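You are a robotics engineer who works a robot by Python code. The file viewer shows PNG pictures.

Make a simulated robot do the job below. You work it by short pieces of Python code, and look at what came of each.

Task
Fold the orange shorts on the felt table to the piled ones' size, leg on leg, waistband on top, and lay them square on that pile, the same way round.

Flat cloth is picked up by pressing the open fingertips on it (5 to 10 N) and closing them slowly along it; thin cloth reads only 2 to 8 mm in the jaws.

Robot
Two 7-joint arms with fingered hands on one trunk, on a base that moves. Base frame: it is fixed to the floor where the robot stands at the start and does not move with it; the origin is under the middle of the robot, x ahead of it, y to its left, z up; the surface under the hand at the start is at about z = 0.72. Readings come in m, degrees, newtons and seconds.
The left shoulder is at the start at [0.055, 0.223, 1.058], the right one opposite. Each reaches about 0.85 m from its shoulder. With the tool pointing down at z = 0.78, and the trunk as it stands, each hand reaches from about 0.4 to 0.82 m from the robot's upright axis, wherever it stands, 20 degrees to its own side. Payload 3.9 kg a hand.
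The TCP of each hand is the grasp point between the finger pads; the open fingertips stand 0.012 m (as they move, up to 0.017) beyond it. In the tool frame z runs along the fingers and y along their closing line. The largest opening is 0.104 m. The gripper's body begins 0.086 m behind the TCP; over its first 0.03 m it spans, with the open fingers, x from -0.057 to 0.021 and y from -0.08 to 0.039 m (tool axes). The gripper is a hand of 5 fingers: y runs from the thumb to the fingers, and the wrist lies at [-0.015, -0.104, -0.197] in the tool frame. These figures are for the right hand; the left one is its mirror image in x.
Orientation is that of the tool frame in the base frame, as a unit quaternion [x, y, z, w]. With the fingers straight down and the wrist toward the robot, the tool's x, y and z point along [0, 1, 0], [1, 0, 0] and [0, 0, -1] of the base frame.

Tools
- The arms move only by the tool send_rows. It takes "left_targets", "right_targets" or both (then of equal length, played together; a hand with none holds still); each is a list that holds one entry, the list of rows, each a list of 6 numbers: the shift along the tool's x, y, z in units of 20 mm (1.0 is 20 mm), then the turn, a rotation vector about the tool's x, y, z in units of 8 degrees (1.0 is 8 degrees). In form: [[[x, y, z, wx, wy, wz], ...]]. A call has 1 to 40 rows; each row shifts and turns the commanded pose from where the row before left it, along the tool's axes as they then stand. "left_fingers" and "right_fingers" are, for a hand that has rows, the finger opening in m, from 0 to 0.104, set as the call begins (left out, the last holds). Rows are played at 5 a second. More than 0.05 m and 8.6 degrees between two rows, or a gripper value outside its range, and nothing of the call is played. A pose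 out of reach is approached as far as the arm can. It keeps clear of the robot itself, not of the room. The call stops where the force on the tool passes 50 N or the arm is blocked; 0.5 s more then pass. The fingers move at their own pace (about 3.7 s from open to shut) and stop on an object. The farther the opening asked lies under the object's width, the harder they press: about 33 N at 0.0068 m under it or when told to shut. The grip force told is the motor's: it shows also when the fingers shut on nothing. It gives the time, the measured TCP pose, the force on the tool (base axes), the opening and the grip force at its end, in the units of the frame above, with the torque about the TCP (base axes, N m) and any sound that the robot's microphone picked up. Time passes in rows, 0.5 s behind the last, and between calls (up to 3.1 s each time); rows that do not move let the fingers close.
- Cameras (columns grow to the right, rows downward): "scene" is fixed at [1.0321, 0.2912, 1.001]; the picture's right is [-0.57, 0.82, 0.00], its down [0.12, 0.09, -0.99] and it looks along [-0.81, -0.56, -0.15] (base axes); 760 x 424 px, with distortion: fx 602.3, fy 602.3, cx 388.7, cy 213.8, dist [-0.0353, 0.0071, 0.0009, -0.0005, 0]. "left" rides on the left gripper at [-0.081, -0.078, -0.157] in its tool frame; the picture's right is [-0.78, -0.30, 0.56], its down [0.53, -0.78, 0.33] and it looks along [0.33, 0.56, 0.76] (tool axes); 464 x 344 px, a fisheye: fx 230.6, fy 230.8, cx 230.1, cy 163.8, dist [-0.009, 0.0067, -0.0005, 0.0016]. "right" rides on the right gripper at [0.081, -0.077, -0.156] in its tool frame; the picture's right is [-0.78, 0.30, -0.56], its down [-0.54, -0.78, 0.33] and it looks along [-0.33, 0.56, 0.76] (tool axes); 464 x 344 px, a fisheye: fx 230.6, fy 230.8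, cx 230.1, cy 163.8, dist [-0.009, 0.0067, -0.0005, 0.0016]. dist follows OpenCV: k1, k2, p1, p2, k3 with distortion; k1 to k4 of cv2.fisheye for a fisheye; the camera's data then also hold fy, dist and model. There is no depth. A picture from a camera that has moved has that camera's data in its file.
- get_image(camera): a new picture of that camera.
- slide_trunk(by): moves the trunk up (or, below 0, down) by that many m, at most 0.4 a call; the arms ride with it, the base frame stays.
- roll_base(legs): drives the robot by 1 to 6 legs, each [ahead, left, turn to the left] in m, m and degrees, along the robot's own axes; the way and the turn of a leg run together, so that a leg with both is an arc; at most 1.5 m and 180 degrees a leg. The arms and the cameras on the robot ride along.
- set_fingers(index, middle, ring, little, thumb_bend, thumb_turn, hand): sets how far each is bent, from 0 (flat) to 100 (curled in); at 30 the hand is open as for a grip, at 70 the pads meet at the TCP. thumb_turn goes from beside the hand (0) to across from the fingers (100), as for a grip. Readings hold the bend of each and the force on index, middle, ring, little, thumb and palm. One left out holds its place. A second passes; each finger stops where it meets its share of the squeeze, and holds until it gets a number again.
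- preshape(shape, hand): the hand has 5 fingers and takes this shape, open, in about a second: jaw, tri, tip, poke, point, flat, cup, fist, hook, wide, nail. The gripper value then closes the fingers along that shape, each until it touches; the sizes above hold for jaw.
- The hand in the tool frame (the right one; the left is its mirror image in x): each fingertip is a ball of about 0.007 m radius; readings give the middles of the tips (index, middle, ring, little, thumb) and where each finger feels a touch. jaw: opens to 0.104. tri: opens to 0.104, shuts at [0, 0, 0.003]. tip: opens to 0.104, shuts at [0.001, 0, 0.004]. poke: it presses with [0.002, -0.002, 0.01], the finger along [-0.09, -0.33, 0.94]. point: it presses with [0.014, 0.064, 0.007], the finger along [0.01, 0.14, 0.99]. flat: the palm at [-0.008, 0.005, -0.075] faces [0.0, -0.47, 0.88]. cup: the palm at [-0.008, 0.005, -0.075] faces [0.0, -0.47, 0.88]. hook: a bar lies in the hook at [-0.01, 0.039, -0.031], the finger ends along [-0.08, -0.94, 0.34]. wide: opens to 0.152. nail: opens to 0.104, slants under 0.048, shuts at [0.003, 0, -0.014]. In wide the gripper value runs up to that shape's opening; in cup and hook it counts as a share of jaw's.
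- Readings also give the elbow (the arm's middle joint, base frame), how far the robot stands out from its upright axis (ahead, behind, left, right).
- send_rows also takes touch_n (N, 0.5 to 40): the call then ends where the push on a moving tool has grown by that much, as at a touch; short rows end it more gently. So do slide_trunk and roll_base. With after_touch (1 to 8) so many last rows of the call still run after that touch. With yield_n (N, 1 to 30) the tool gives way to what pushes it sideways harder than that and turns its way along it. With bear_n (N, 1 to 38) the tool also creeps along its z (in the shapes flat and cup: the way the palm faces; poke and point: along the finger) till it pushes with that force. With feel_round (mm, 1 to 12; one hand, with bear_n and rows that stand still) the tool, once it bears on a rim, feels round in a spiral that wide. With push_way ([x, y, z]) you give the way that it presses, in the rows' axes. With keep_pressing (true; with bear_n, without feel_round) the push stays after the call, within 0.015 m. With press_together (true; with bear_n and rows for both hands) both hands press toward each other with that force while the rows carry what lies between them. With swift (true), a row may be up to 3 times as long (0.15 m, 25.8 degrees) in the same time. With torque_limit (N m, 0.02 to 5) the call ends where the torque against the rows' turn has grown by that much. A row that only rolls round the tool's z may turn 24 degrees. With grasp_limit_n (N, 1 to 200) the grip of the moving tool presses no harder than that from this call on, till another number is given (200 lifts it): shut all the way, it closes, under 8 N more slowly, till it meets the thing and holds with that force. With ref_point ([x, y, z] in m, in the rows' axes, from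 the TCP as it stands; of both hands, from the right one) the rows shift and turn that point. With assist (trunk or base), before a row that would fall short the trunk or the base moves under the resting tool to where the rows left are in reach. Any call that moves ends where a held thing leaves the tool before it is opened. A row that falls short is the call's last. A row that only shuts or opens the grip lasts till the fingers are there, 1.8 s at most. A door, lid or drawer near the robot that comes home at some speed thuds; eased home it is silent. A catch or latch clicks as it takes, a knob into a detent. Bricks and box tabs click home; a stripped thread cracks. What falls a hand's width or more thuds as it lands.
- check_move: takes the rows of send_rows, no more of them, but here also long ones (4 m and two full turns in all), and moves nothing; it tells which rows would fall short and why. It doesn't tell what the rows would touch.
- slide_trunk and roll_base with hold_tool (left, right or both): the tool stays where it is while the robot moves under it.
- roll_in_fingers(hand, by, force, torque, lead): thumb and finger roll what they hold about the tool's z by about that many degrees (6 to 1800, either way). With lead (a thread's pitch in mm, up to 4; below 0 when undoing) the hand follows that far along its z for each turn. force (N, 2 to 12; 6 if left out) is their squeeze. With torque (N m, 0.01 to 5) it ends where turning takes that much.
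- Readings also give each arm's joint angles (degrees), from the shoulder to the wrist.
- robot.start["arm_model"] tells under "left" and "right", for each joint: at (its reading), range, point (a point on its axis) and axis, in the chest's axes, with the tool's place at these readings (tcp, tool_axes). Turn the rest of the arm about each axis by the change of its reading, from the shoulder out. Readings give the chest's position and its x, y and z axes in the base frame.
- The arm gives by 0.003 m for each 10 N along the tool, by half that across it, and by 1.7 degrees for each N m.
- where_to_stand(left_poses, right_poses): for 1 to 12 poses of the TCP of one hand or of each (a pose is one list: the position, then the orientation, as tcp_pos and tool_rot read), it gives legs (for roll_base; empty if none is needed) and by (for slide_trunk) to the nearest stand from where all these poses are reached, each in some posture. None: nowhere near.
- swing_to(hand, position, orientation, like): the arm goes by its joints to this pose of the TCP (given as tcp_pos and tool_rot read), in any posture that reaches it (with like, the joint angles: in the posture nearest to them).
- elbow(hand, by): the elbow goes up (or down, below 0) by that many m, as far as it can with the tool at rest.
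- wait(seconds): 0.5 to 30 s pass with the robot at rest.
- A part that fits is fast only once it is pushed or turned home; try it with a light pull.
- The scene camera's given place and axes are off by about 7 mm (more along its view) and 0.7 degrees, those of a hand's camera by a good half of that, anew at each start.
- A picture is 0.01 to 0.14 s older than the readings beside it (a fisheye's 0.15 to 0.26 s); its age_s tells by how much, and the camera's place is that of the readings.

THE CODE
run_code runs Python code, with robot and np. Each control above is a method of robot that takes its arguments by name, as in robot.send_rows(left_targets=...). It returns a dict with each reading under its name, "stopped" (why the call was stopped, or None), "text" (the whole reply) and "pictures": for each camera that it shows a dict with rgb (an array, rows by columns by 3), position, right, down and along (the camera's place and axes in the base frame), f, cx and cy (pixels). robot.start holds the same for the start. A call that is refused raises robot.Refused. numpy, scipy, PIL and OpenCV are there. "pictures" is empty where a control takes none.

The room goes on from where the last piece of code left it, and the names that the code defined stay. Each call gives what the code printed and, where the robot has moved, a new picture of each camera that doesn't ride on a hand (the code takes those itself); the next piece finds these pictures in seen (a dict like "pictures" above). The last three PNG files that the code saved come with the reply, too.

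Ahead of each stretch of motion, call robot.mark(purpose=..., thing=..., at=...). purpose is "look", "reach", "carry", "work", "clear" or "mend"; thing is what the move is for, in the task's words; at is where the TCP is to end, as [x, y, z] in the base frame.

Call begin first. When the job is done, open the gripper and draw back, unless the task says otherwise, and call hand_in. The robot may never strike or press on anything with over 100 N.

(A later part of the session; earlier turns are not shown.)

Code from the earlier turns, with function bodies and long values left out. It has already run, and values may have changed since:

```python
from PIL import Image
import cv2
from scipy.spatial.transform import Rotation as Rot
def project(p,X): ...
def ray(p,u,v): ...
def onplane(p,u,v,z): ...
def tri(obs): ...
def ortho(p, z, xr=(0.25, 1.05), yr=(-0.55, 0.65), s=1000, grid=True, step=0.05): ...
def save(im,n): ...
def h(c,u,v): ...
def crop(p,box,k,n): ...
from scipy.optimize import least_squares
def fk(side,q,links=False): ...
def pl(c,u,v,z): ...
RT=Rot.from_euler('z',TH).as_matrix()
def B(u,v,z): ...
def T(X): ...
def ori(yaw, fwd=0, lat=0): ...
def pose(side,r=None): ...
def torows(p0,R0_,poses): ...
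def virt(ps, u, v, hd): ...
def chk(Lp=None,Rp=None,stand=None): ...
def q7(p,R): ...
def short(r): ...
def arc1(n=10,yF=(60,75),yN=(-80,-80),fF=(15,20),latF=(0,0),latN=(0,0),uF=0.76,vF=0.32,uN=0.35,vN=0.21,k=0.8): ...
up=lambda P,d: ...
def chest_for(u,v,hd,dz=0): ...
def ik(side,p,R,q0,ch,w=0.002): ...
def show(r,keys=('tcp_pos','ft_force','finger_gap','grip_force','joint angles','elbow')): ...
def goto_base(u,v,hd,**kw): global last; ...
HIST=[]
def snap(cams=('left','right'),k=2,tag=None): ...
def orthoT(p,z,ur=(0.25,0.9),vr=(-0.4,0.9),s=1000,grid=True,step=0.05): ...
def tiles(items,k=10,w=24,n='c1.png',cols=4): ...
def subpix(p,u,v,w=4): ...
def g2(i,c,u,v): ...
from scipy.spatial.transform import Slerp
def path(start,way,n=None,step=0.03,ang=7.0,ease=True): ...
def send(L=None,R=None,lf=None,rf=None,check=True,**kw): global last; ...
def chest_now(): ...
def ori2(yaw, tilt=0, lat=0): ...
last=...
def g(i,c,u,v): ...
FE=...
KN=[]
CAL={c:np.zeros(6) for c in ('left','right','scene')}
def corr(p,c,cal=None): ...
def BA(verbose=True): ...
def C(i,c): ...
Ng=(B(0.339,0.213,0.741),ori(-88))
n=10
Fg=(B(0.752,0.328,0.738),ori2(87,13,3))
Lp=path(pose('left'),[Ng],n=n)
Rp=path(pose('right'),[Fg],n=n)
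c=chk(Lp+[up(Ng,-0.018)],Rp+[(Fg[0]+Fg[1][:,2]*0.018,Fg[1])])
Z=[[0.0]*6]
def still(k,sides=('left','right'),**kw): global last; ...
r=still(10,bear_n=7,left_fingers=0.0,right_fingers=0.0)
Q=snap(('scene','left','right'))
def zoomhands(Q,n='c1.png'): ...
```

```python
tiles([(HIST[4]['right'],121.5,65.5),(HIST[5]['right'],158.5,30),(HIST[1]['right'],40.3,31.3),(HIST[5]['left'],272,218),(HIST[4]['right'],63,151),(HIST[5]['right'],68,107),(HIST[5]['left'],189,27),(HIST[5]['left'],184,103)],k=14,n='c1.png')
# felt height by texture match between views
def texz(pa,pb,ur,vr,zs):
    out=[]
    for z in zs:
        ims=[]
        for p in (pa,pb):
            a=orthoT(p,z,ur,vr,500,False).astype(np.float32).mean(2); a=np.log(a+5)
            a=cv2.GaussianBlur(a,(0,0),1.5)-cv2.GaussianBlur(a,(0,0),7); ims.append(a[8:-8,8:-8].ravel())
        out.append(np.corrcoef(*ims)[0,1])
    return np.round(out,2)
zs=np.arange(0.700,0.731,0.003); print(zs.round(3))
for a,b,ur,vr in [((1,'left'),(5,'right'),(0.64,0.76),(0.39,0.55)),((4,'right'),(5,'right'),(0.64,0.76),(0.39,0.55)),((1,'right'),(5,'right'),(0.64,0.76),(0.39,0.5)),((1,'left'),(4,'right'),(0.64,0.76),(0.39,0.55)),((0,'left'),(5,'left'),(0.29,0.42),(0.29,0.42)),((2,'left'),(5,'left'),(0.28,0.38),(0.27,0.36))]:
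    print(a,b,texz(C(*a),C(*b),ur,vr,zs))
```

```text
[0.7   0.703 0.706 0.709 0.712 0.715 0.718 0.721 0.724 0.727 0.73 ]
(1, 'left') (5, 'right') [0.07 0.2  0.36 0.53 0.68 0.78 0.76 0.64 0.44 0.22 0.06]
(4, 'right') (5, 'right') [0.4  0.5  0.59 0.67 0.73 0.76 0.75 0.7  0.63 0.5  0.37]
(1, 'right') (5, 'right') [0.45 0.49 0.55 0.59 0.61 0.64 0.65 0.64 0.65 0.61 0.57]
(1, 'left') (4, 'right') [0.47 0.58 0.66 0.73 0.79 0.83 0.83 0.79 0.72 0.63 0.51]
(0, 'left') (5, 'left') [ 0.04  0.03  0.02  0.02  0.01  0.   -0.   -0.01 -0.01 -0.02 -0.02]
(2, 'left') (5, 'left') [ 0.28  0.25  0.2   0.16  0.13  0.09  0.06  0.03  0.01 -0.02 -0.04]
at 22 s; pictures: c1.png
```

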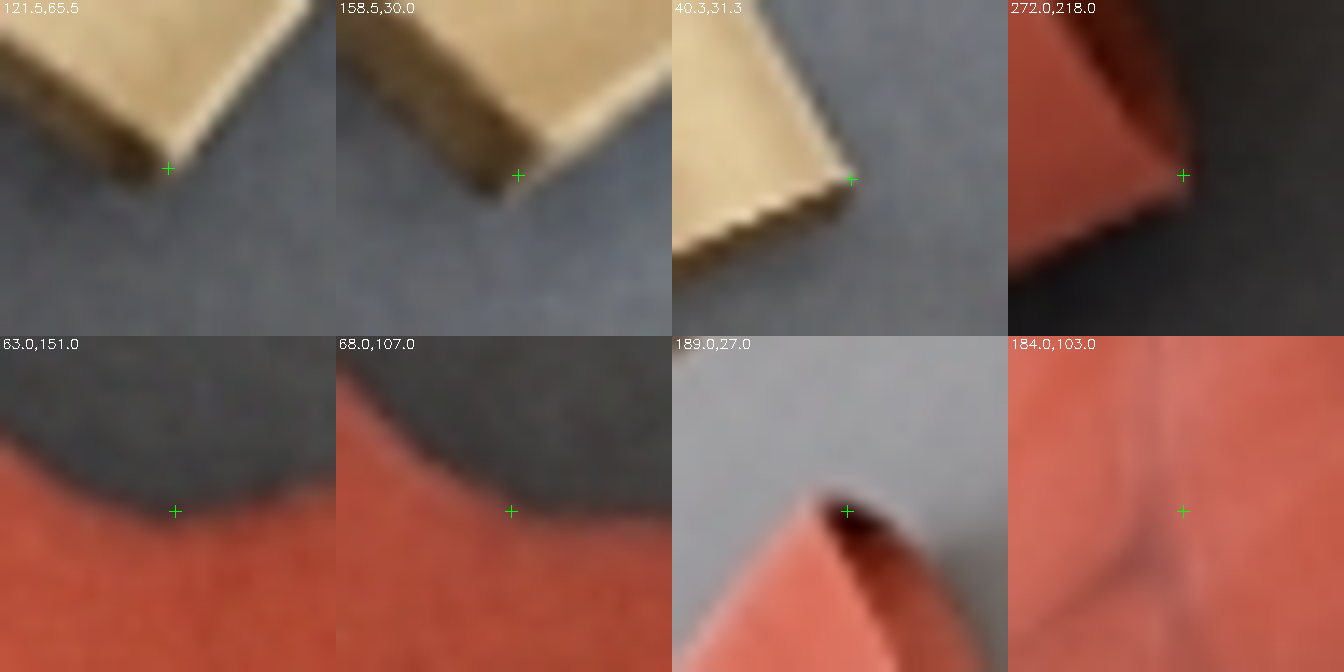

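```python
ZT=0.7162
tr=np.array([[0.0057,0.034,0.004],[-0.011,0.034,0.004],[-0.0275,0.035,0],[-0.042,0.037,-0.0125],[0.0005,-0.036,0.0025]])
Fg=(B(0.750,0.330,0.735),ori2(82,12,-2.8))
print(((tr@Fg[1].T+Fg[0])@RT).round(4))
p0,R_=pose('right')
hi=(B(0.750,0.330,0.746),Fg[1])
Rp=[(p0+[0,0,0.007],R_)]+path((p0+[0,0,0.007],R_),[hi],n=6,ease=False)+path(hi,[Fg],n=4,ease=False)
c=chk(None,Rp+[(Fg[0]+Fg[1][:,2]*0.012,Fg[1])]); print(short(c))
if 'every row' in c['text']:
    robot.mark(purpose='mend',thing='orange shorts: pinch the hem corner anew',at=[float(x) for x in Fg[0]-[0,0,0.006]])
    send(None,Rp,rf=0.055)
    r=still(6,('right',),bear_n=7); print(r['right_wrist_torque'],r['right_fingertips'])
    p0,R_=pose('right'); print(((np.array(r['right_fingertips'])@R_.T+p0)@RT).round(4))
    Q=snap(); zoomhands(Q)
```

```text
[[0.75   0.364  0.7282]
 [0.7662 0.3619 0.7318]
 [0.7815 0.3612 0.7392]
 [0.7933 0.3623 0.7544]
 [0.745  0.2943 0.7342]]
every row is in reach
t 24.7 stopped None base [0.105, 0.1047, -0.1] chest [0.1183, 0.1058, 1.0653]
left uvz [0.3395 0.2104 0.7334] {'tcp_pos': [0.3843, 0.1087, 0.7334], 'ft_force': [1.8, -2.6, 5.8], 'finger_gap': 0.0154, 'grip_force': 32.8, 'joint angles': [61.6, 36.0, -77.6, 126.5, 72.7, -63.2, -21.7], 'elbow': [0.378, 0.505, 0.896]}
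right uvz [0.7505 0.3305 0.734 ] {'tcp_pos': [0.8125, 0.1108, 0.734], 'ft_force': [-0.4, 0.2, 2.6], 'finger_gap': 0.0541, 'grip_force': 0.0, 'joint angles': [83.1, -2.1, -72.1, 26.6, 82.8, -50.7, -49.8], 'elbow': [0.472, -0.087, 0.977]}
t 26.2 stopped None base [0.105, 0.1047, -0.1] chest [0.1178, 0.1058, 1.0653]
left uvz [0.3395 0.2103 0.7333] {'ft_force': [1.8, -2.2, 6.5], 'finger_gap': 0.0154, 'grip_force': 33.2, 'finger forces': [0.0, 0.0, 0.1, 0.0, 0.1, 0.1]}
right uvz [0.7508 0.3314 0.7339] {'ft_force': [0.4, -0.5, 7.8], 'finger_gap': 0.054, 'grip_force': 0.1, 'finger forces': [7.4, 0.0, 0.1, 0.0, 0.1, 0.0]}
[0.24, -0.02, 0.01] [[0.0061, 0.0337, 0.0044], [-0.0107, 0.0332, 0.0043], [-0.027, 0.0352, -0.0005], [-0.0431, 0.0371, -0.012], [0.0004, -0.0355, 0.0027]]
[[0.7504 0.3652 0.7269]
 [0.7666 0.3626 0.7306]
 [0.7817 0.3629 0.7387]
 [0.7952 0.3636 0.7533]
 [0.7462 0.2961 0.7327]]
snap 7
at 26 s; pictures: scene, left_7.png, right_7.png, c1.png
```

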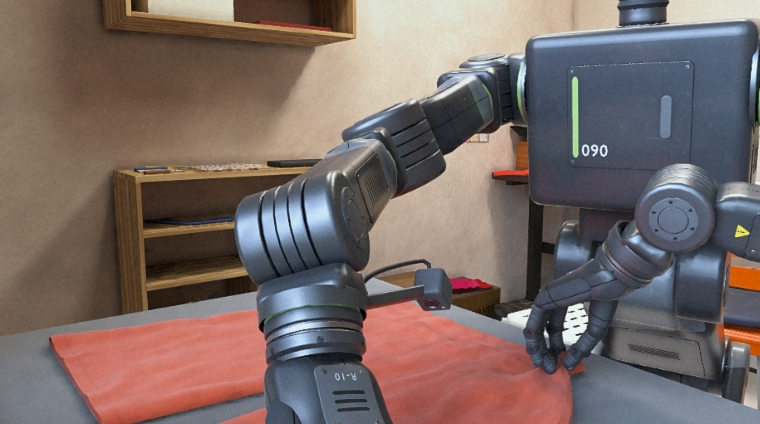

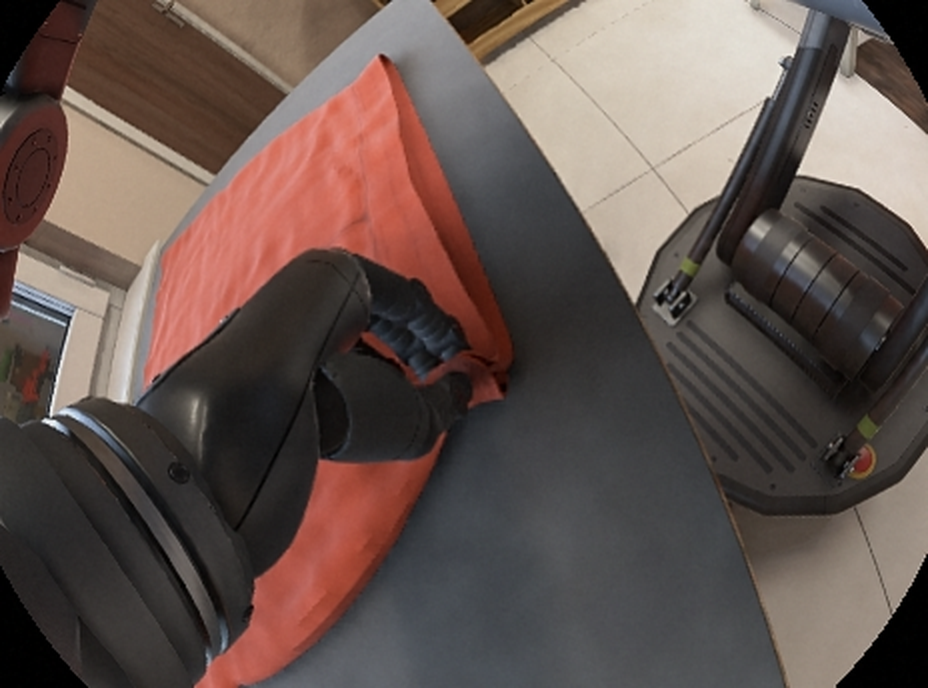

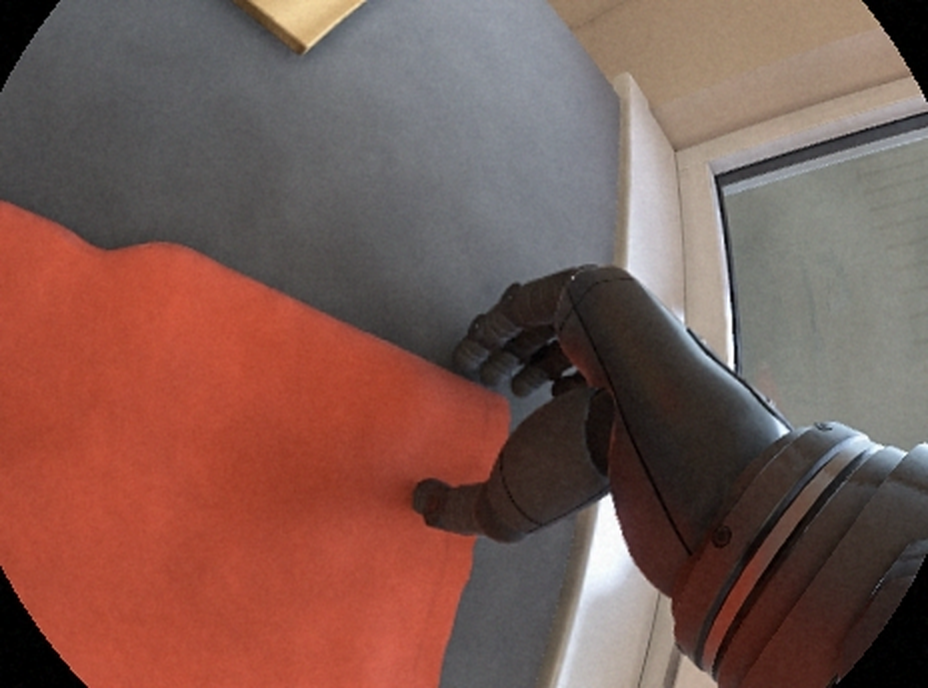

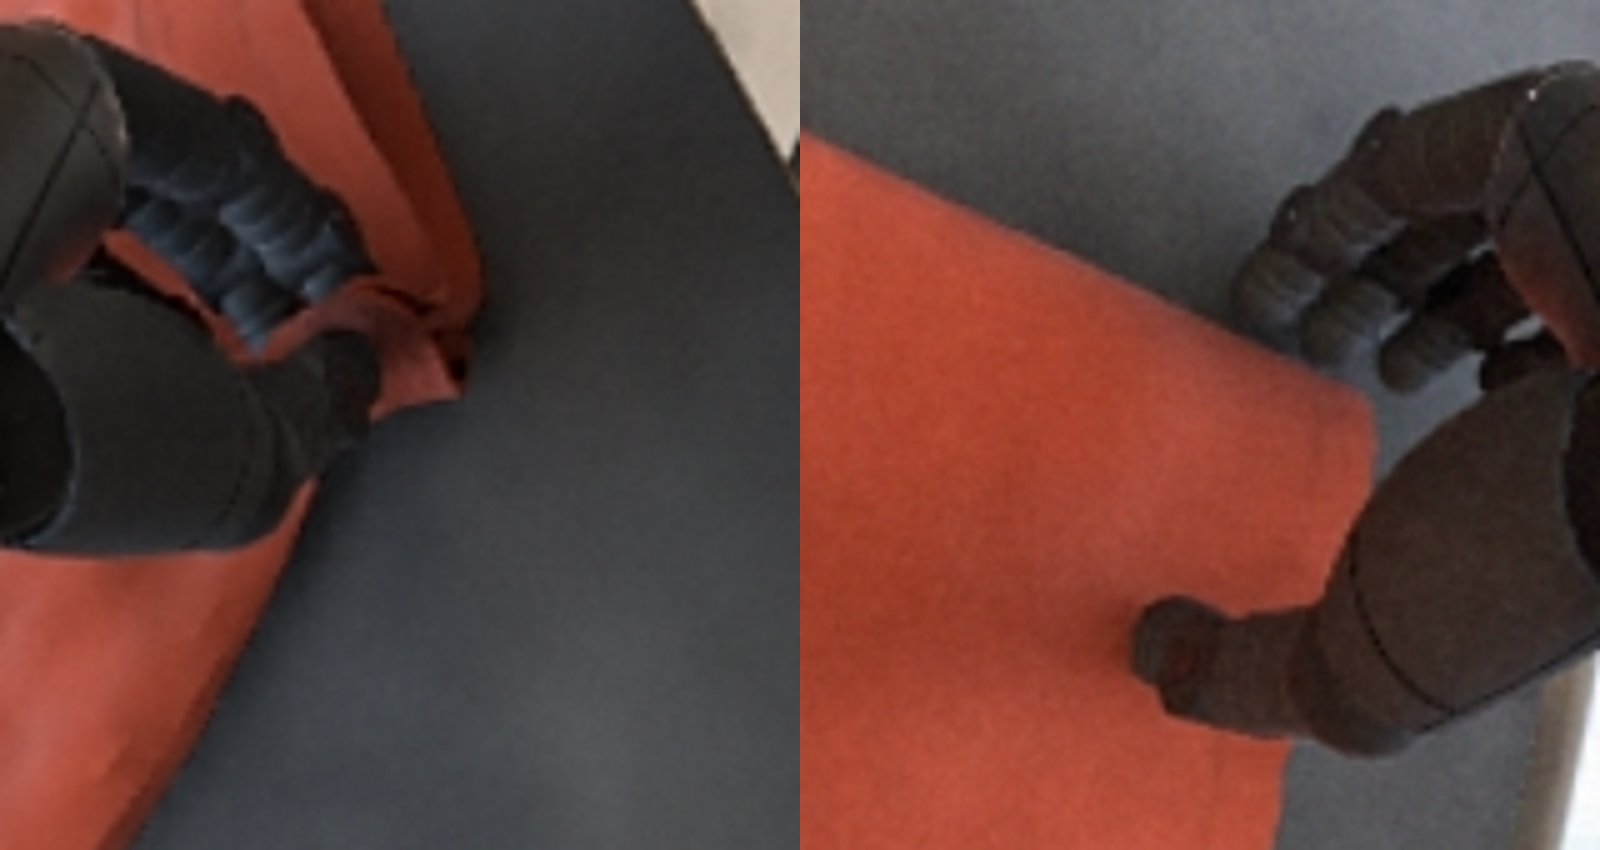

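```python
ZT=0.720
p0,R_=pose('right')
yh=R_[:,1].copy(); yh[2]=0; yh/=np.linalg.norm(yh)
Rn=ori2(82,12,-0.8)
Rp=[]
for i in range(1,12):
    f=min(i/2,1); s=min(i/9,1)
    Rp.append((p0-yh*0.028*s+[0,0,-0.0012*f],Slerp([0,1],Rot.from_matrix([R_,Rn]))(f).as_matrix()))
robot.mark(purpose='mend',thing='orange shorts: pinch the hem corner',at=[float(x) for x in Rp[-1][0]])
r=send(None,Rp,rf=0.0,bear_n=6)
print(r['right_wrist_torque'],r['right_fingertips'],r['right_finger forces'],r['right_bend'])
p0,R_=pose('right'); print(((np.array(r['right_fingertips'])@R_.T+p0)@RT).round(4))
Q=snap(); zoomhands(Q)
```

```text
t 29.0 stopped None base [0.105, 0.1047, -0.1] chest [0.1177, 0.106, 1.0653]
left uvz [0.3394 0.2105 0.7333] {'tcp_pos': [0.3843, 0.1088, 0.7333], 'ft_force': [1.8, -2.4, 6.4], 'finger_gap': 0.0154, 'grip_force': 33.3, 'joint angles': [61.6, 36.0, -77.5, 126.4, 72.8, -63.2, -21.8], 'elbow': [0.378, 0.505, 0.896]}
right uvz [0.7461 0.3043 0.7338] {'tcp_pos': [0.8011, 0.0868, 0.7338], 'ft_force': [1.0, 2.6, 7.9], 'finger_gap': 0.0, 'grip_force': 0.1, 'joint angles': [80.6, 6.8, -72.0, 40.4, 81.1, -50.6, -44.3], 'elbow': [0.469, -0.137, 0.962]}
[0.07, 0.08, 0.02] [[0.006, 0.0092, 0.0047], [-0.0106, 0.0026, 0.0064], [-0.0265, 0.0002, 0.0001], [-0.0429, 0.0019, -0.0121], [0.0013, -0.0114, 0.004]] [4.8, 0.1, 0.0, 0.0, 0.1, 0.0] [66.0, 70.0, 72.0, 72.0, 70.0, 100.0]
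[[0.7426 0.3139 0.7278]
 [0.7581 0.3051 0.7297]
 [0.7719 0.3009 0.7392]
 [0.7855 0.301  0.7545]
 [0.7441 0.293  0.7298]]
snap 8
at 29 s; pictures: scene, left_8.png, right_8.png, c1.png
```

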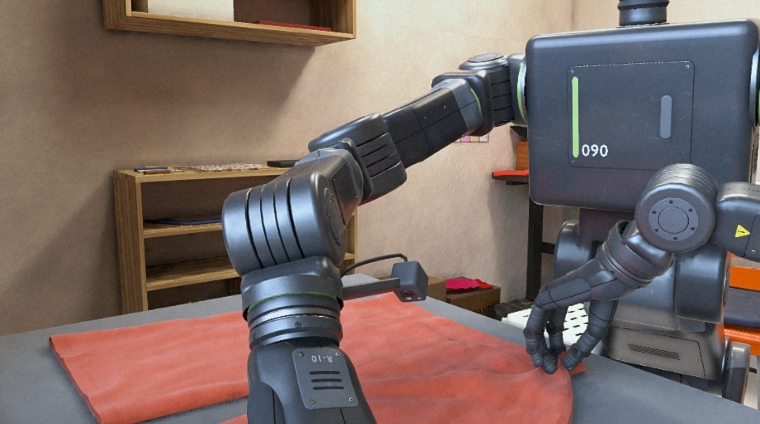

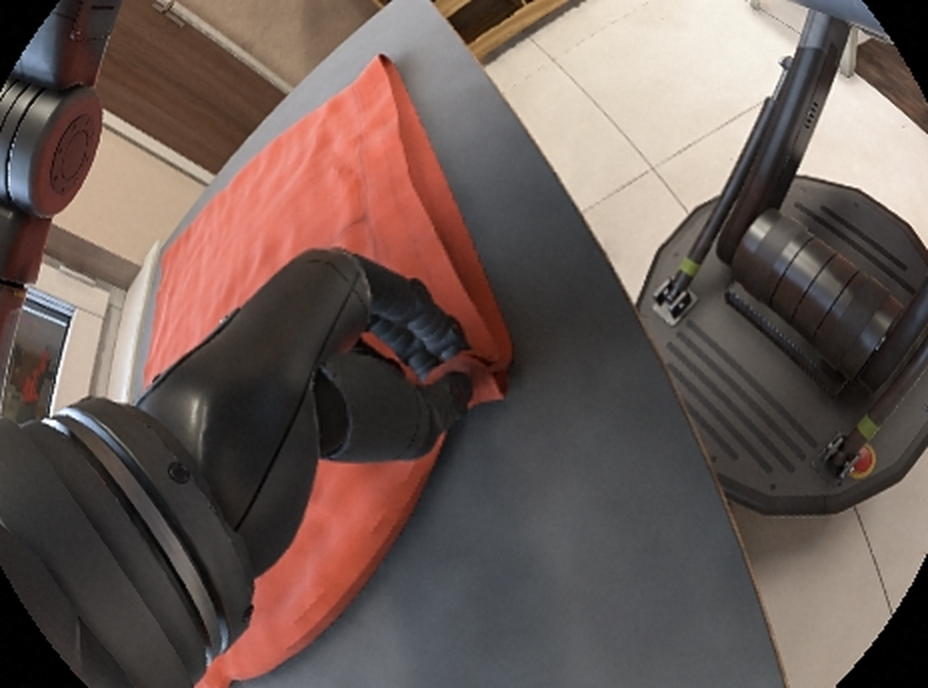

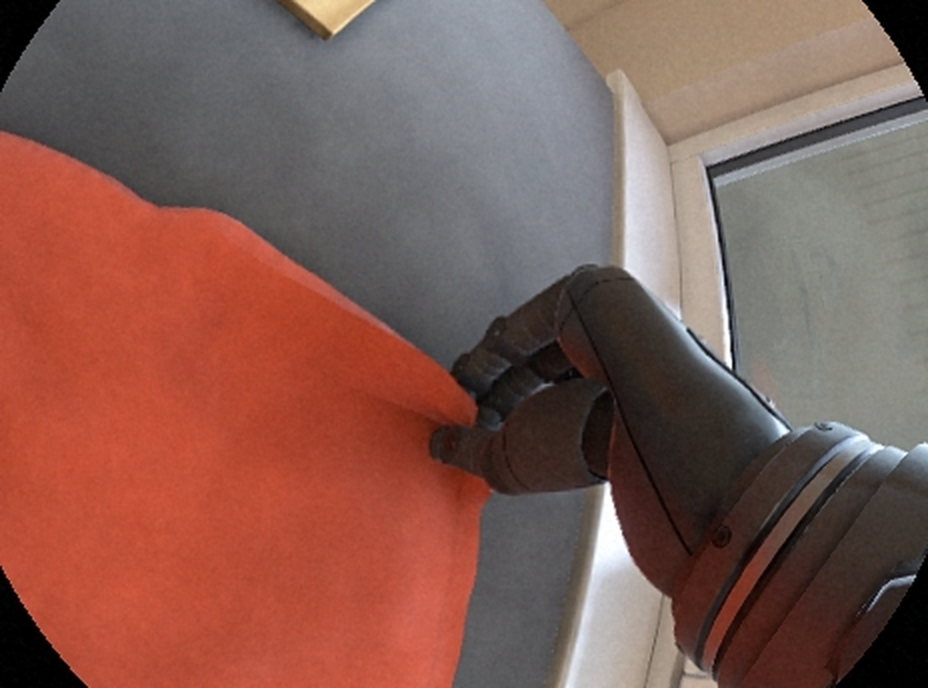

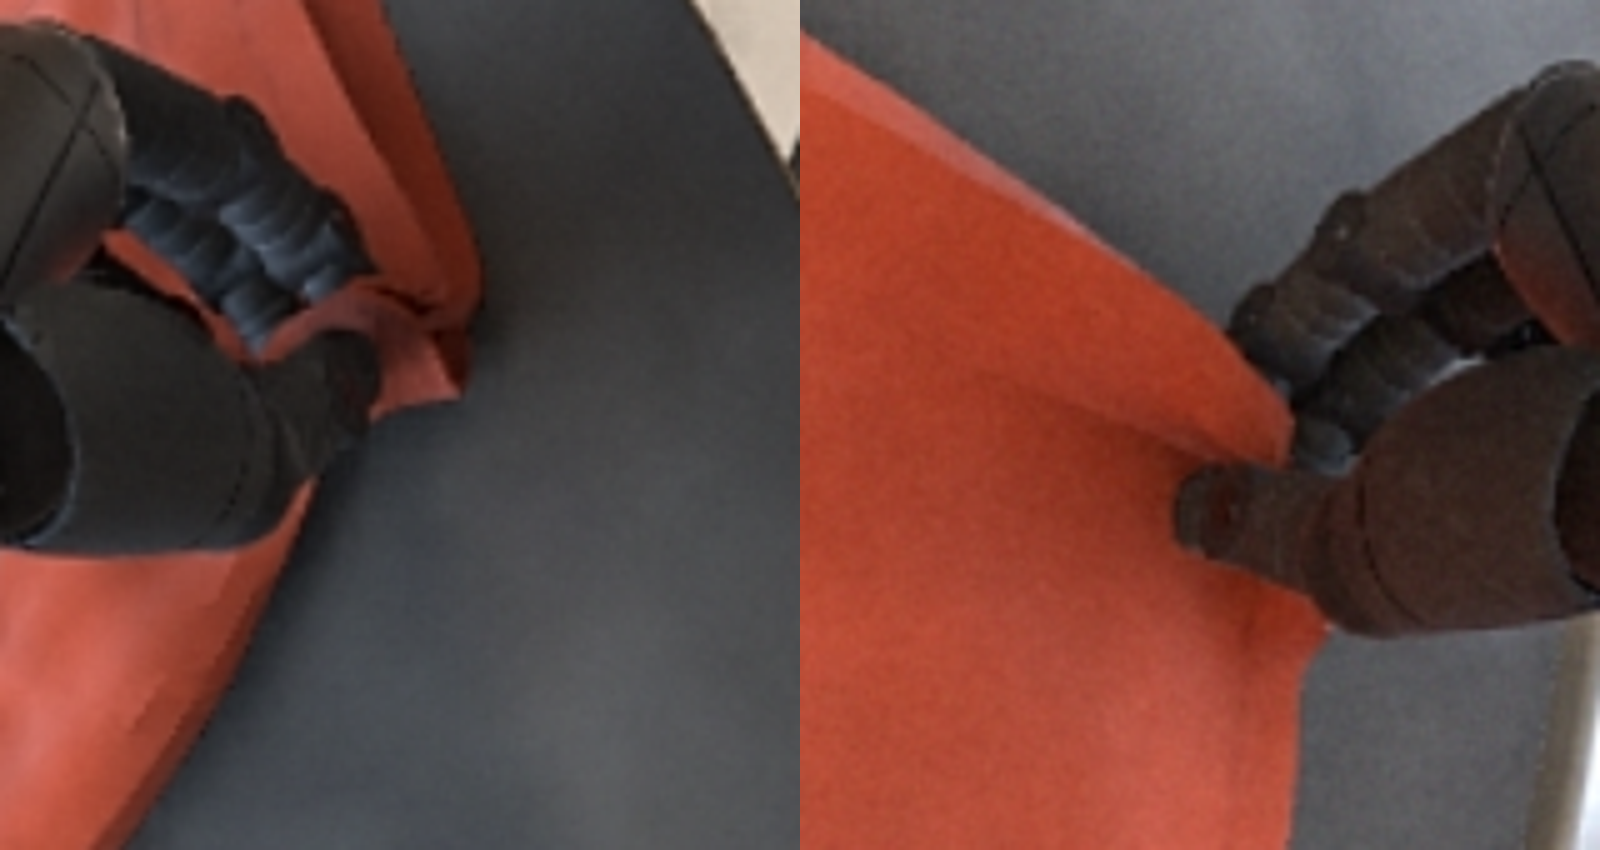

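```python
r=still(3,('right',))
print(r['right_wrist_torque'],r['right_fingertips'],r['right_finger forces'],r['right_bend'])
p0,R_=pose('right'); print(((np.array(r['right_fingertips'])@R_.T+p0)@RT).round(4))
Q=snap(); zoomhands(Q)
```

```text
t 29.7 stopped None base [0.105, 0.1047, -0.1] chest [0.1177, 0.1058, 1.0653]
left uvz [0.3395 0.2103 0.7333] {'ft_force': [1.7, -1.7, 6.4], 'finger_gap': 0.0154, 'grip_force': 33.0, 'finger forces': [0.0, 0.0, 0.0, 0.1, 0.0, 0.0]}
right uvz [0.7464 0.303  0.7333] {'ft_force': [0.0, 0.5, 7.9], 'finger_gap': 0.0, 'grip_force': 33.0, 'finger forces': [3.7, 0.0, 0.0, 0.0, 0.1, 0.1]}
[0.01, 0.07, 0.02] [[0.0064, 0.0063, 0.005], [-0.0111, 0.0025, 0.0052], [-0.0265, 0.0002, 0.0001], [-0.0429, 0.0019, -0.0121], [0.0, -0.0079, 0.0041]] [3.7, 0.0, 0.0, 0.0, 0.1, 0.1] [67.0, 71.0, 72.0, 72.0, 70.0, 100.0]
[[0.7421 0.3098 0.7269]
 [0.7586 0.3037 0.7305]
 [0.7721 0.2997 0.7388]
 [0.7858 0.2998 0.7541]
 [0.7461 0.295  0.7295]]
snap 9
at 30 s; pictures: scene, left_9.png, right_9.png, c1.png
```

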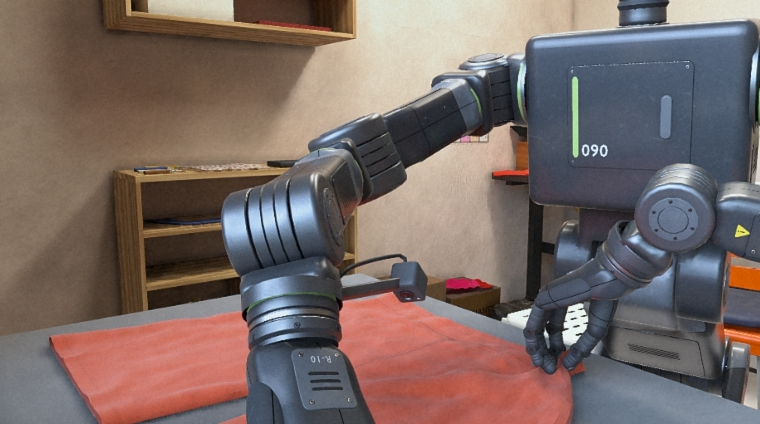

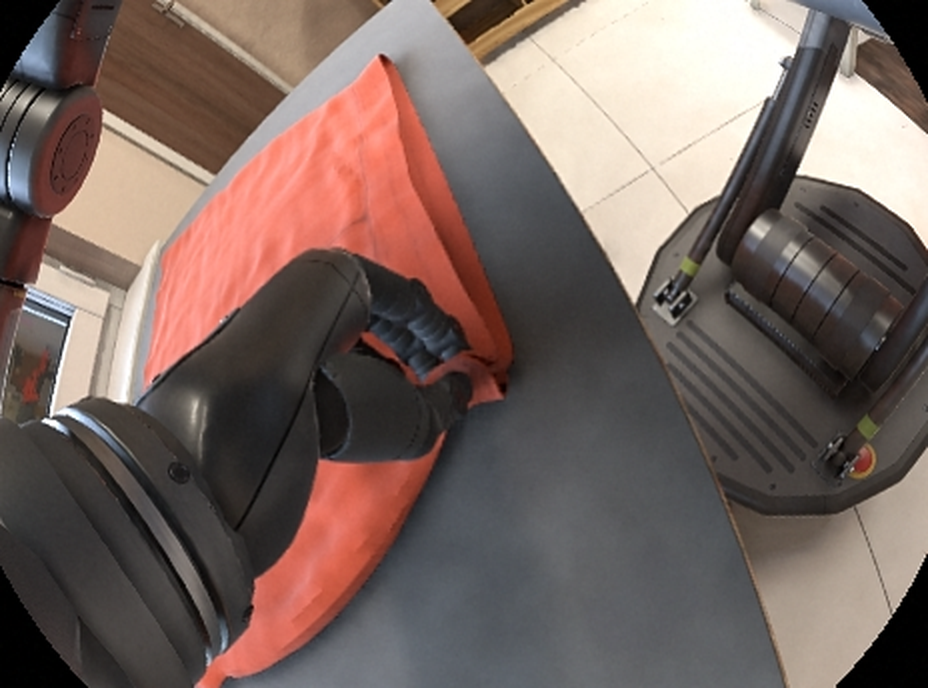

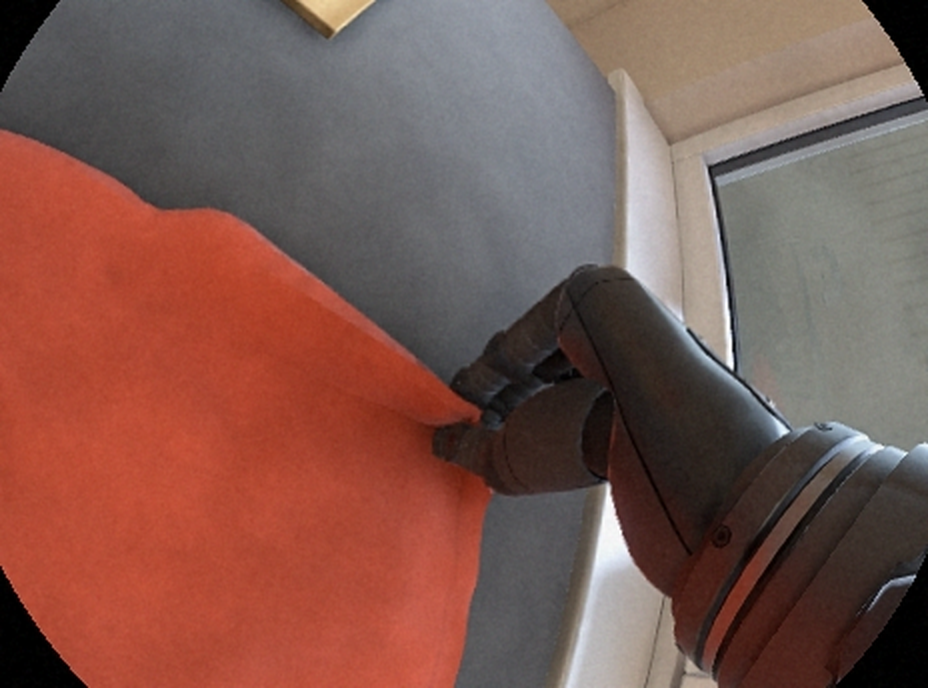

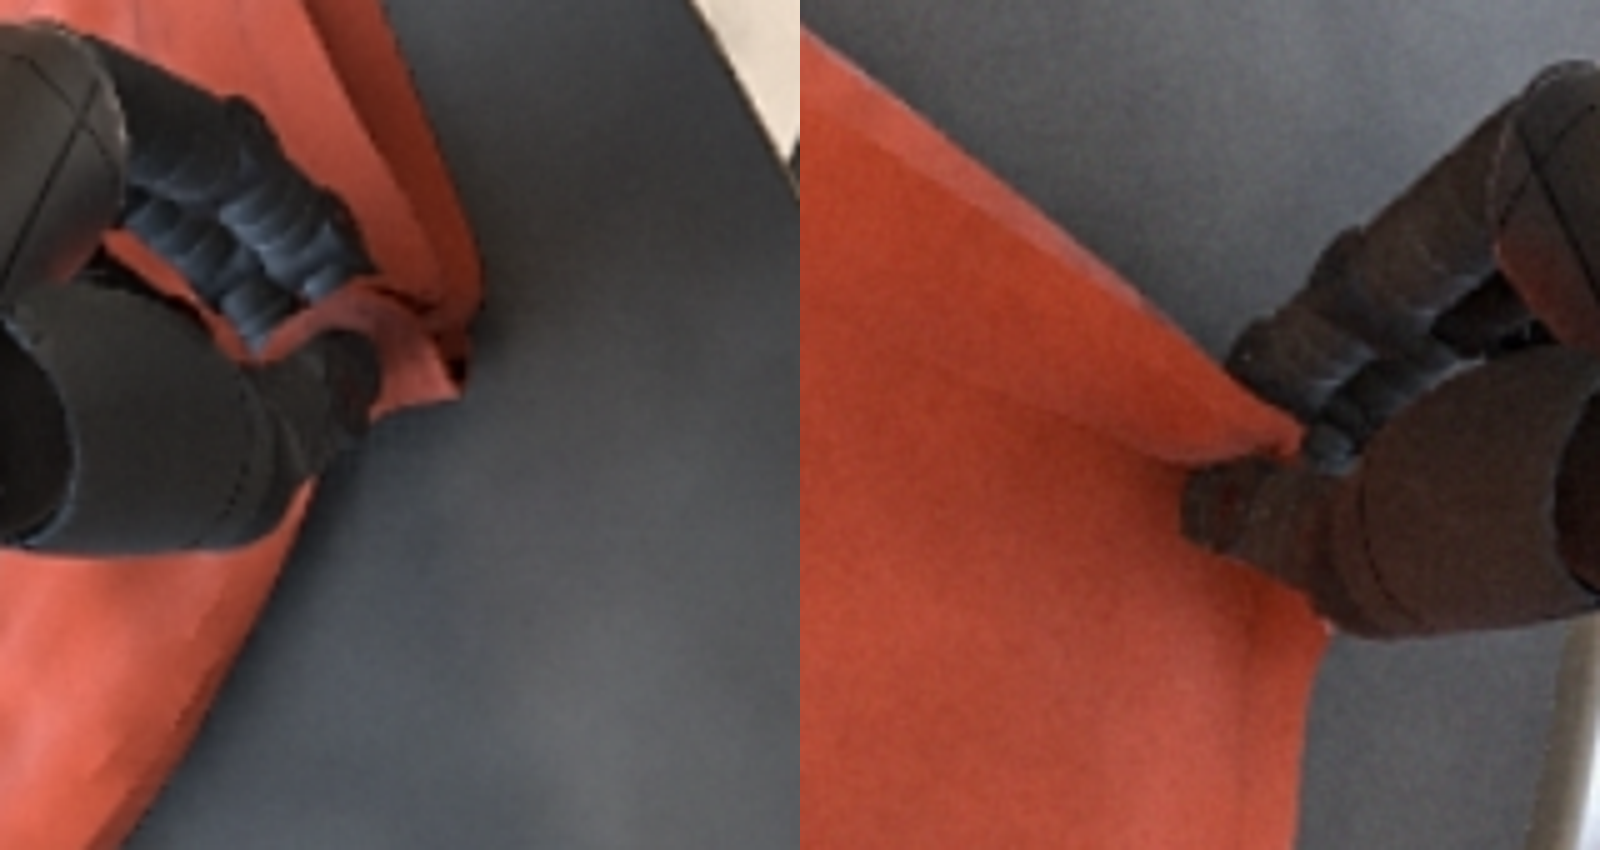

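```python
VC=0.0365
def gripoff(side):
    t=np.array(last[side+'_fingertips']); return (t[0]+t[1])/4+t[4]/2
GO={s:gripoff(s) for s in ('left','right')}; print(GO)
def gpt(side):
    p,R=pose(side); return T(p+R@GO[side])
def gpose(side,uvz,R): return (B(*uvz)-R@GO[side],R)
gL,gR=gpt('left'),gpt('right'); print(gL,gR)
RL,RR=pose('left')[1],pose('right')[1]
n=12
Lp=path(pose('left'),[gpose('left',(0.341,0.183,0.772),ori(-86)),gpose('left',(0.341,0.150,0.816),ori(-82))],n=n)
Rp=path(pose('right'),[gpose('right',(0.747,0.280,0.81),ori2(85,12)),gpose('right',(0.745,0.215,0.897),ori2(90,12))],n=n)
robot.mark(purpose='work',thing='orange shorts: fold the left leg onto the right',at=[float(x) for x in B(0.748,-0.23,0.74)])
r=send(Lp,Rp)
if r: print(r['left_fingertips'],r['right_fingertips']); Q=snap()
```

```text
{'left': array([0.001075, 0.0169  , 0.00045 ]), 'right': array([-0.001175, -0.00175 ,  0.0046  ])}
[0.34106981 0.19345755 0.73301909] [0.74823957 0.30085865 0.72908571]
t 33.3 stopped None base [0.105, 0.1047, -0.1] chest [0.1192, 0.105, 1.0647]
left uvz [0.336  0.1665 0.8122] {'tcp_pos': [0.3689, 0.0674, 0.8122], 'ft_force': [0.8, -0.1, -0.5], 'finger_gap': 0.0148, 'grip_force': 32.8, 'joint angles': [70.1, 25.7, -73.1, 131.9, 71.7, -73.0, 1.2], 'elbow': [0.425, 0.453, 0.918]}
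right uvz [0.7429 0.2155 0.8973] {'tcp_pos': [0.7735, 0.0024, 0.8973], 'ft_force': [-0.3, -0.1, -0.3], 'finger_gap': 0.0, 'grip_force': 14.7, 'joint angles': [90.9, 24.3, -65.4, 61.5, 89.0, -69.6, -45.5], 'elbow': [0.46, -0.236, 1.024]}
[[-0.0064, 0.0209, 0.0039], [0.011, 0.0238, 0.0028], [0.0276, 0.0201, 0.0004], [0.0434, 0.0226, -0.0124], [0.0002, 0.0095, -0.0026]] [[0.0073, 0.0069, 0.0048], [-0.01, 0.0018, 0.0057], [-0.0265, 0.0002, 0.0001], [-0.0429, 0.0019, -0.0121], [0.0024, -0.0069, 0.0045]]
snap 10
at 33 s; pictures: scene, left_10.png, right_10.png
```

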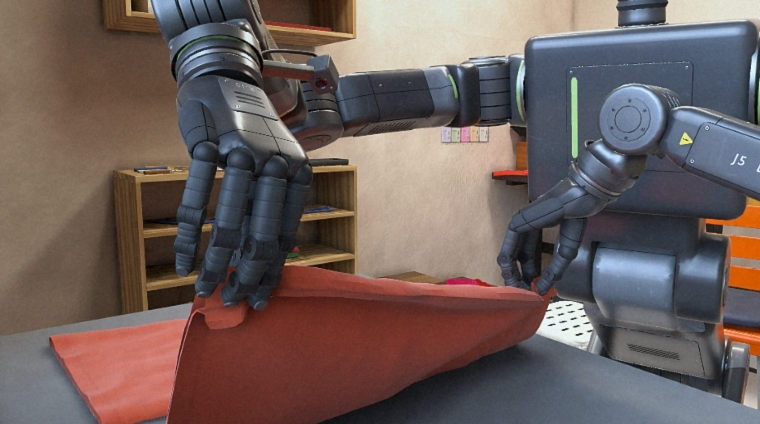

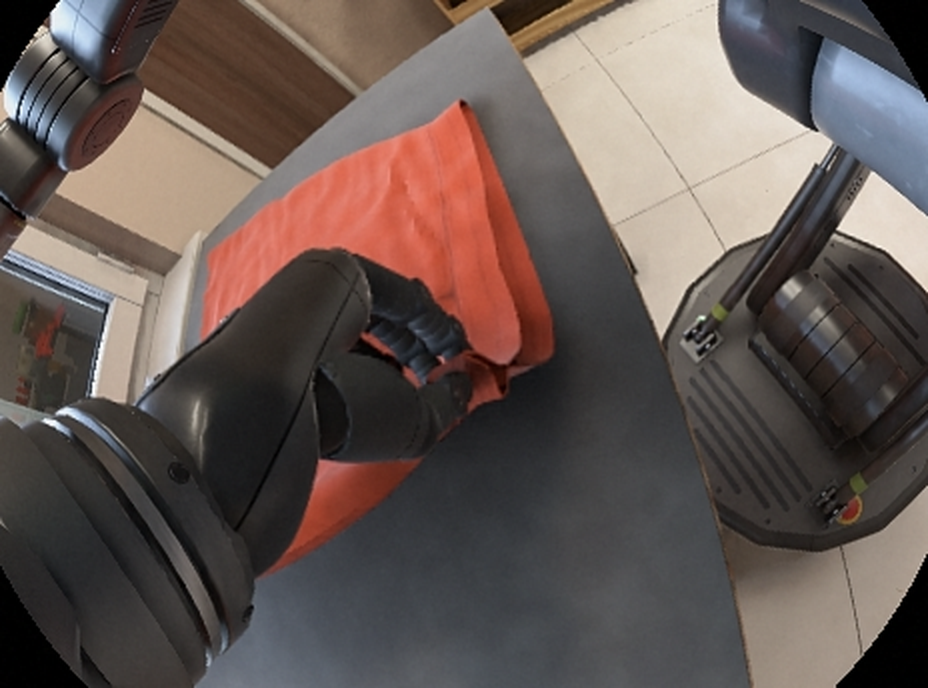

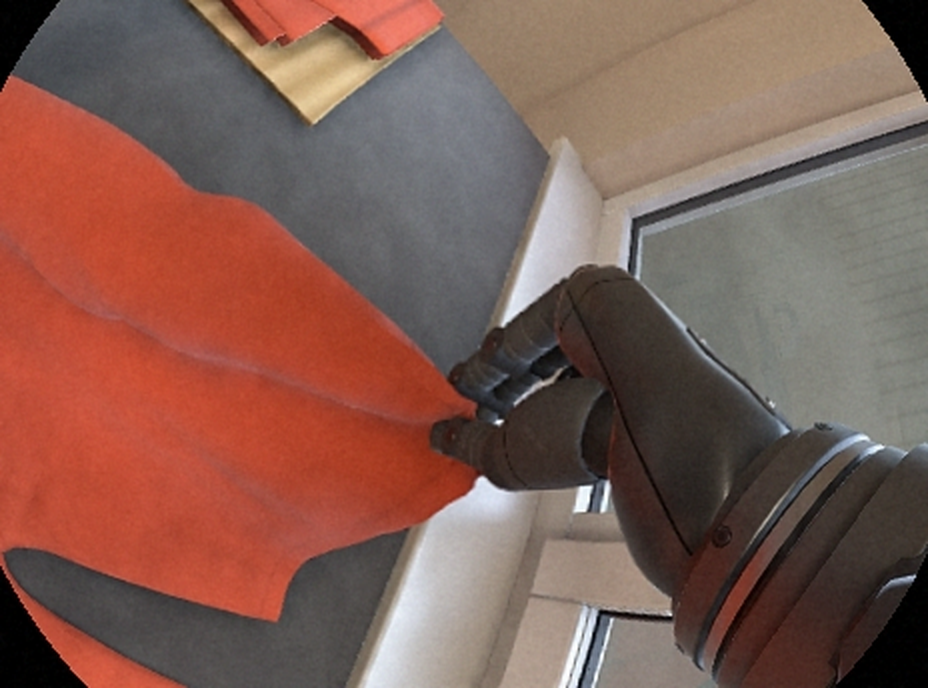

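```python
x,y,h0=last['robot x, y, heading']; b0=T([x,y,0]); print(b0,h0)
for s in ('left','right'):
    d=gpt(s)-b0; print(s,Rot.from_euler('z',-16-h0,degrees=True).apply(d)+[0.077,-0.025,0])
robot.mark(purpose='work',thing='orange shorts: fold the left leg onto the right',at=[float(x) for x in B(0.748,-0.23,0.74)])
r=goto_base(0.077,-0.025,0); show(r)
print(gpt('left'),gpt('right'))
Q=snap()
```

```text
[0.07207325 0.12958602 0.        ] -0.1
left [ 0.3396617  -0.07871668  0.81154726]
right [ 0.74722241 -0.12840738  0.89305217]
leg [ -0.017  -0.154 -15.9  ]
t 35.3 stopped None base [0.0635, -0.0451, -15.7] chest [0.0809, -0.0511, 1.0647]
left uvz [ 0.3418 -0.0636  0.8123] {'tcp_pos': [0.311, -0.1553, 0.8123], 'ft_force': [0.4, 0.0, -0.2], 'finger_gap': 0.0146, 'grip_force': 32.7, 'joint angles': [70.1, 25.7, -73.1, 131.9, 71.7, -73.0, 1.2], 'elbow': [0.47, 0.201, 0.918]}
right uvz [ 0.7464 -0.1277  0.8972] {'tcp_pos': [0.6823, -0.3285, 0.8972], 'ft_force': [-0.4, -0.1, -0.2], 'finger_gap': 0.0, 'grip_force': 14.7, 'joint angles': [90.9, 24.3, -65.4, 61.5, 89.1, -69.6, -45.5], 'elbow': [0.316, -0.471, 1.024]}
[ 0.34046575 -0.08043775  0.8116204 ] [ 0.74796633 -0.12997776  0.89295231]
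snap 11
at 36 s; pictures: scene, left_11.png, right_11.png
```

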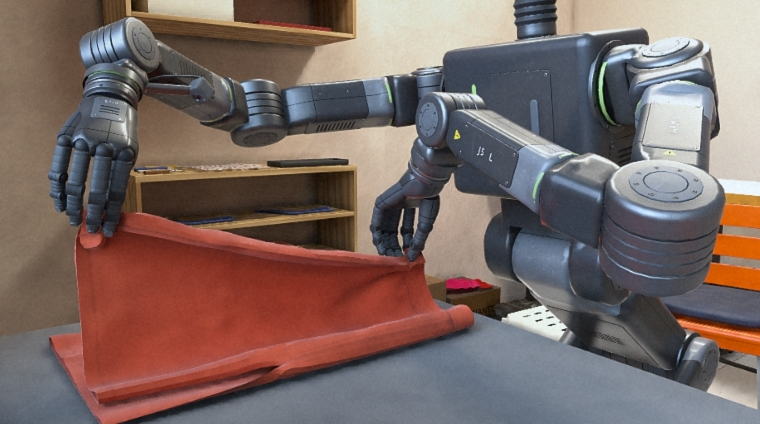

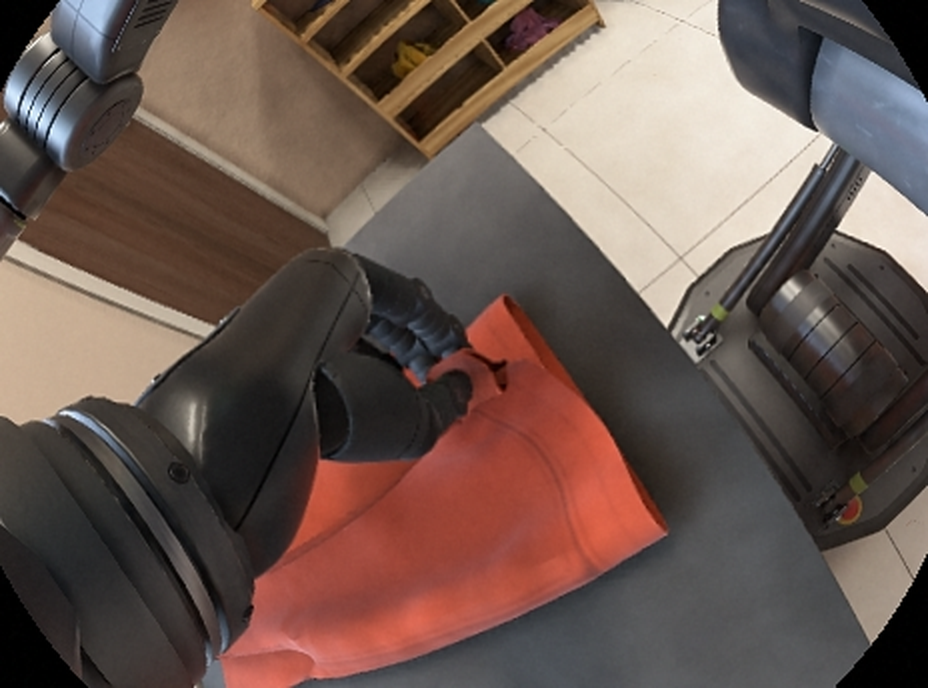

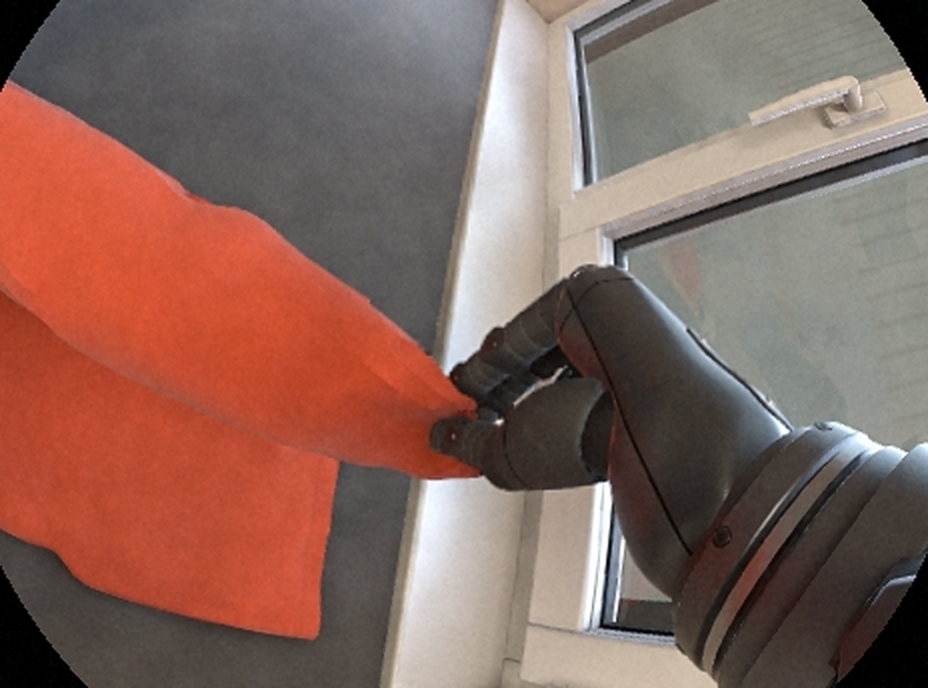

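```python
FE['board'].append((5,'right',160.3,28.3))
ZP=dict(board=0.728,hLi=0.7265,hRi=0.7265,hLo=0.728,cr=0.725)
def BA(verbose=True):
    names=list(FE); X0=np.array([tri([(HIST[i][c],u,v) for i,c,u,v in FE[k]])[0] for k in names])
    def f(x):
        cal=dict(left=x[:6],right=x[6:12],scene=x[12:18]); X=x[18:].reshape(-1,3); res=[]
        for k,Xk in zip(names,X):
            for i,c,u,v in FE[k]: res+=list((project(corr(HIST[i][c],c,cal),Xk)-[u,v])/0.8)
            if k in ZP: res.append((Xk[2]-ZP[k])/0.0015)
        for i,c,Xk,uv in KN: res+=list((project(corr(HIST[i][c],c,cal),Xk)-uv)/1.5)
        res+=list(x[:12]/np.tile([.4,.4,.4,4,4,4],2))+list(x[12:18]/[.7,.7,.7,7,7,10])
        return np.array(res)
    s=least_squares(f,np.r_[np.zeros(18),X0.ravel()],loss='soft_l1',x_scale='jac')
    CAL.update(left=s.x[:6],right=s.x[6:12],scene=s.x[12:18])
    X=dict(zip(names,s.x[18:].reshape(-1,3)))
    if verbose:
        print({c:CAL[c].round(2).tolist() for c in CAL},'rms',np.sqrt(np.mean(s.fun**2)))
        for k in names: print(k,T(X[k]).round(4),[np.round(project(corr(HIST[i][c],c),X[k])-[u,v],1).tolist() for i,c,u,v in FE[k]])
    return X
XF=BA()
def pt(i,c,u,v,z,k=2): return T(onplane(C(i,c),(u+.5)/k-.5,(v+.5)/k-.5,z)).round(4)
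print('hem R out',pt(11,'right',318,638,0.726),'waist R',pt(11,'left',503,296,0.74),'fold at waist',pt(11,'left',667,532,0.735))
save(np.hstack([orthoT(C(11,'right'),0.726,(0.45,0.87),(-0.35,0.05),1800),orthoT(C(11,'left'),0.732,(0.25,0.67),(-0.25,0.15),1800)]),'c1.png')
crop(seen['scene'],(30,170,490,424),3,'c2.png')
```

```text
{'left': [0.08, 0.1, 0.29, -1.66, 0.59, -7.52], 'right': [0.53, -0.11, 0.04, -0.2, -3.58, -7.7], 'scene': [-0.09, -0.34, 0.22, 10.05, -6.64, -13.37]} rms 0.5758972833543864
board [0.6086 0.4551 0.7275] [[0.4, -0.0], [0.4, 0.1], [0.1, 0.3], [0.4, -0.3], [0.1, -0.2]]
hLo [0.7928 0.352  0.728 ] [[-0.2, 0.7], [-0.0, 0.1], [-1.2, 0.1], [0.5, 0.7]]
hLi [0.7891 0.0699 0.7261] [[0.2, 0.1], [0.2, 0.3], [0.1, -0.5], [0.3, -0.4]]
hRi [0.788  0.0031 0.7263] [[0.2, -0.2], [-0.1, 0.1], [-0.6, -0.1], [0.4, 0.0]]
wc [0.3735 0.0367 0.7266] [[0.2, 0.4], [-0.0, -0.2], [-0.6, -0.3], [0.5, 0.3]]
wL [0.312  0.2374 0.7272] [[-0.0, -0.2], [0.2, 0.1], [-0.1, -0.1]]
wR [ 0.3136 -0.1582  0.7421] [[-0.5, -0.3], [0.5, -0.7], [-1.3, 0.1]]
wsL [0.3509 0.235  0.7309] [[-0.3, 0.9], [-0.3, -0.3], [0.1, -0.5], [0.2, 0.2]]
cr [0.6023 0.037  0.7235] [[-0.3, -0.3], [0.1, 0.2], [-0.3, -0.1], [0.0, -0.4]]
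hem R out [ 0.7913 -0.2777  0.726 ] waist R [ 0.3123 -0.15    0.74  ] fold at waist [0.3113 0.0241 0.735 ]
Traceback (most recent call last):
  File "code27", line 24, in <module>
    save(np.hstack([orthoT(C(11,'right'),0.726,(0.45,0.87),(-0.35,0.05),1800),orthoT(C(11,'left'),0.732,(0.25,0.67),(-0.25,0.15),1800)]),'c1.png')
         ~~~~~~~~~^^^^^^^^^^^^^^^^^^^^^^^^^^^^^^^^^^^^^^^^^^^^^^^^^^^^^^^^^^^^^^^^^^^^^^^^^^^^^^^^^^^^^^^^^^^^^^^^^^^^^^^^^^^^^^^^^^^^^^
ValueError: all the input array dimensions except for the concatenation axis must match exactly, but along dimension 0, the array at index 0 has size 756 and the array at index 1 has size 757
at 36 s; pictures: none, as the robot has not moved
```

```python
def hcat(ims):
    H=max(i.shape[0] for i in ims); return np.hstack([np.pad(i,((0,H-i.shape[0]),(0,4),(0,0))) for i in ims])
save(hcat([orthoT(C(11,'right'),0.726,(0.45,0.87),(-0.35,0.05),1800),orthoT(C(11,'left'),0.732,(0.25,0.67),(-0.25,0.15),1800)]),'c1.png')
crop(seen['scene'],(30,170,490,424),3,'c2.png')
```

```text
at 36 s; pictures: c1.png, c2.png
```

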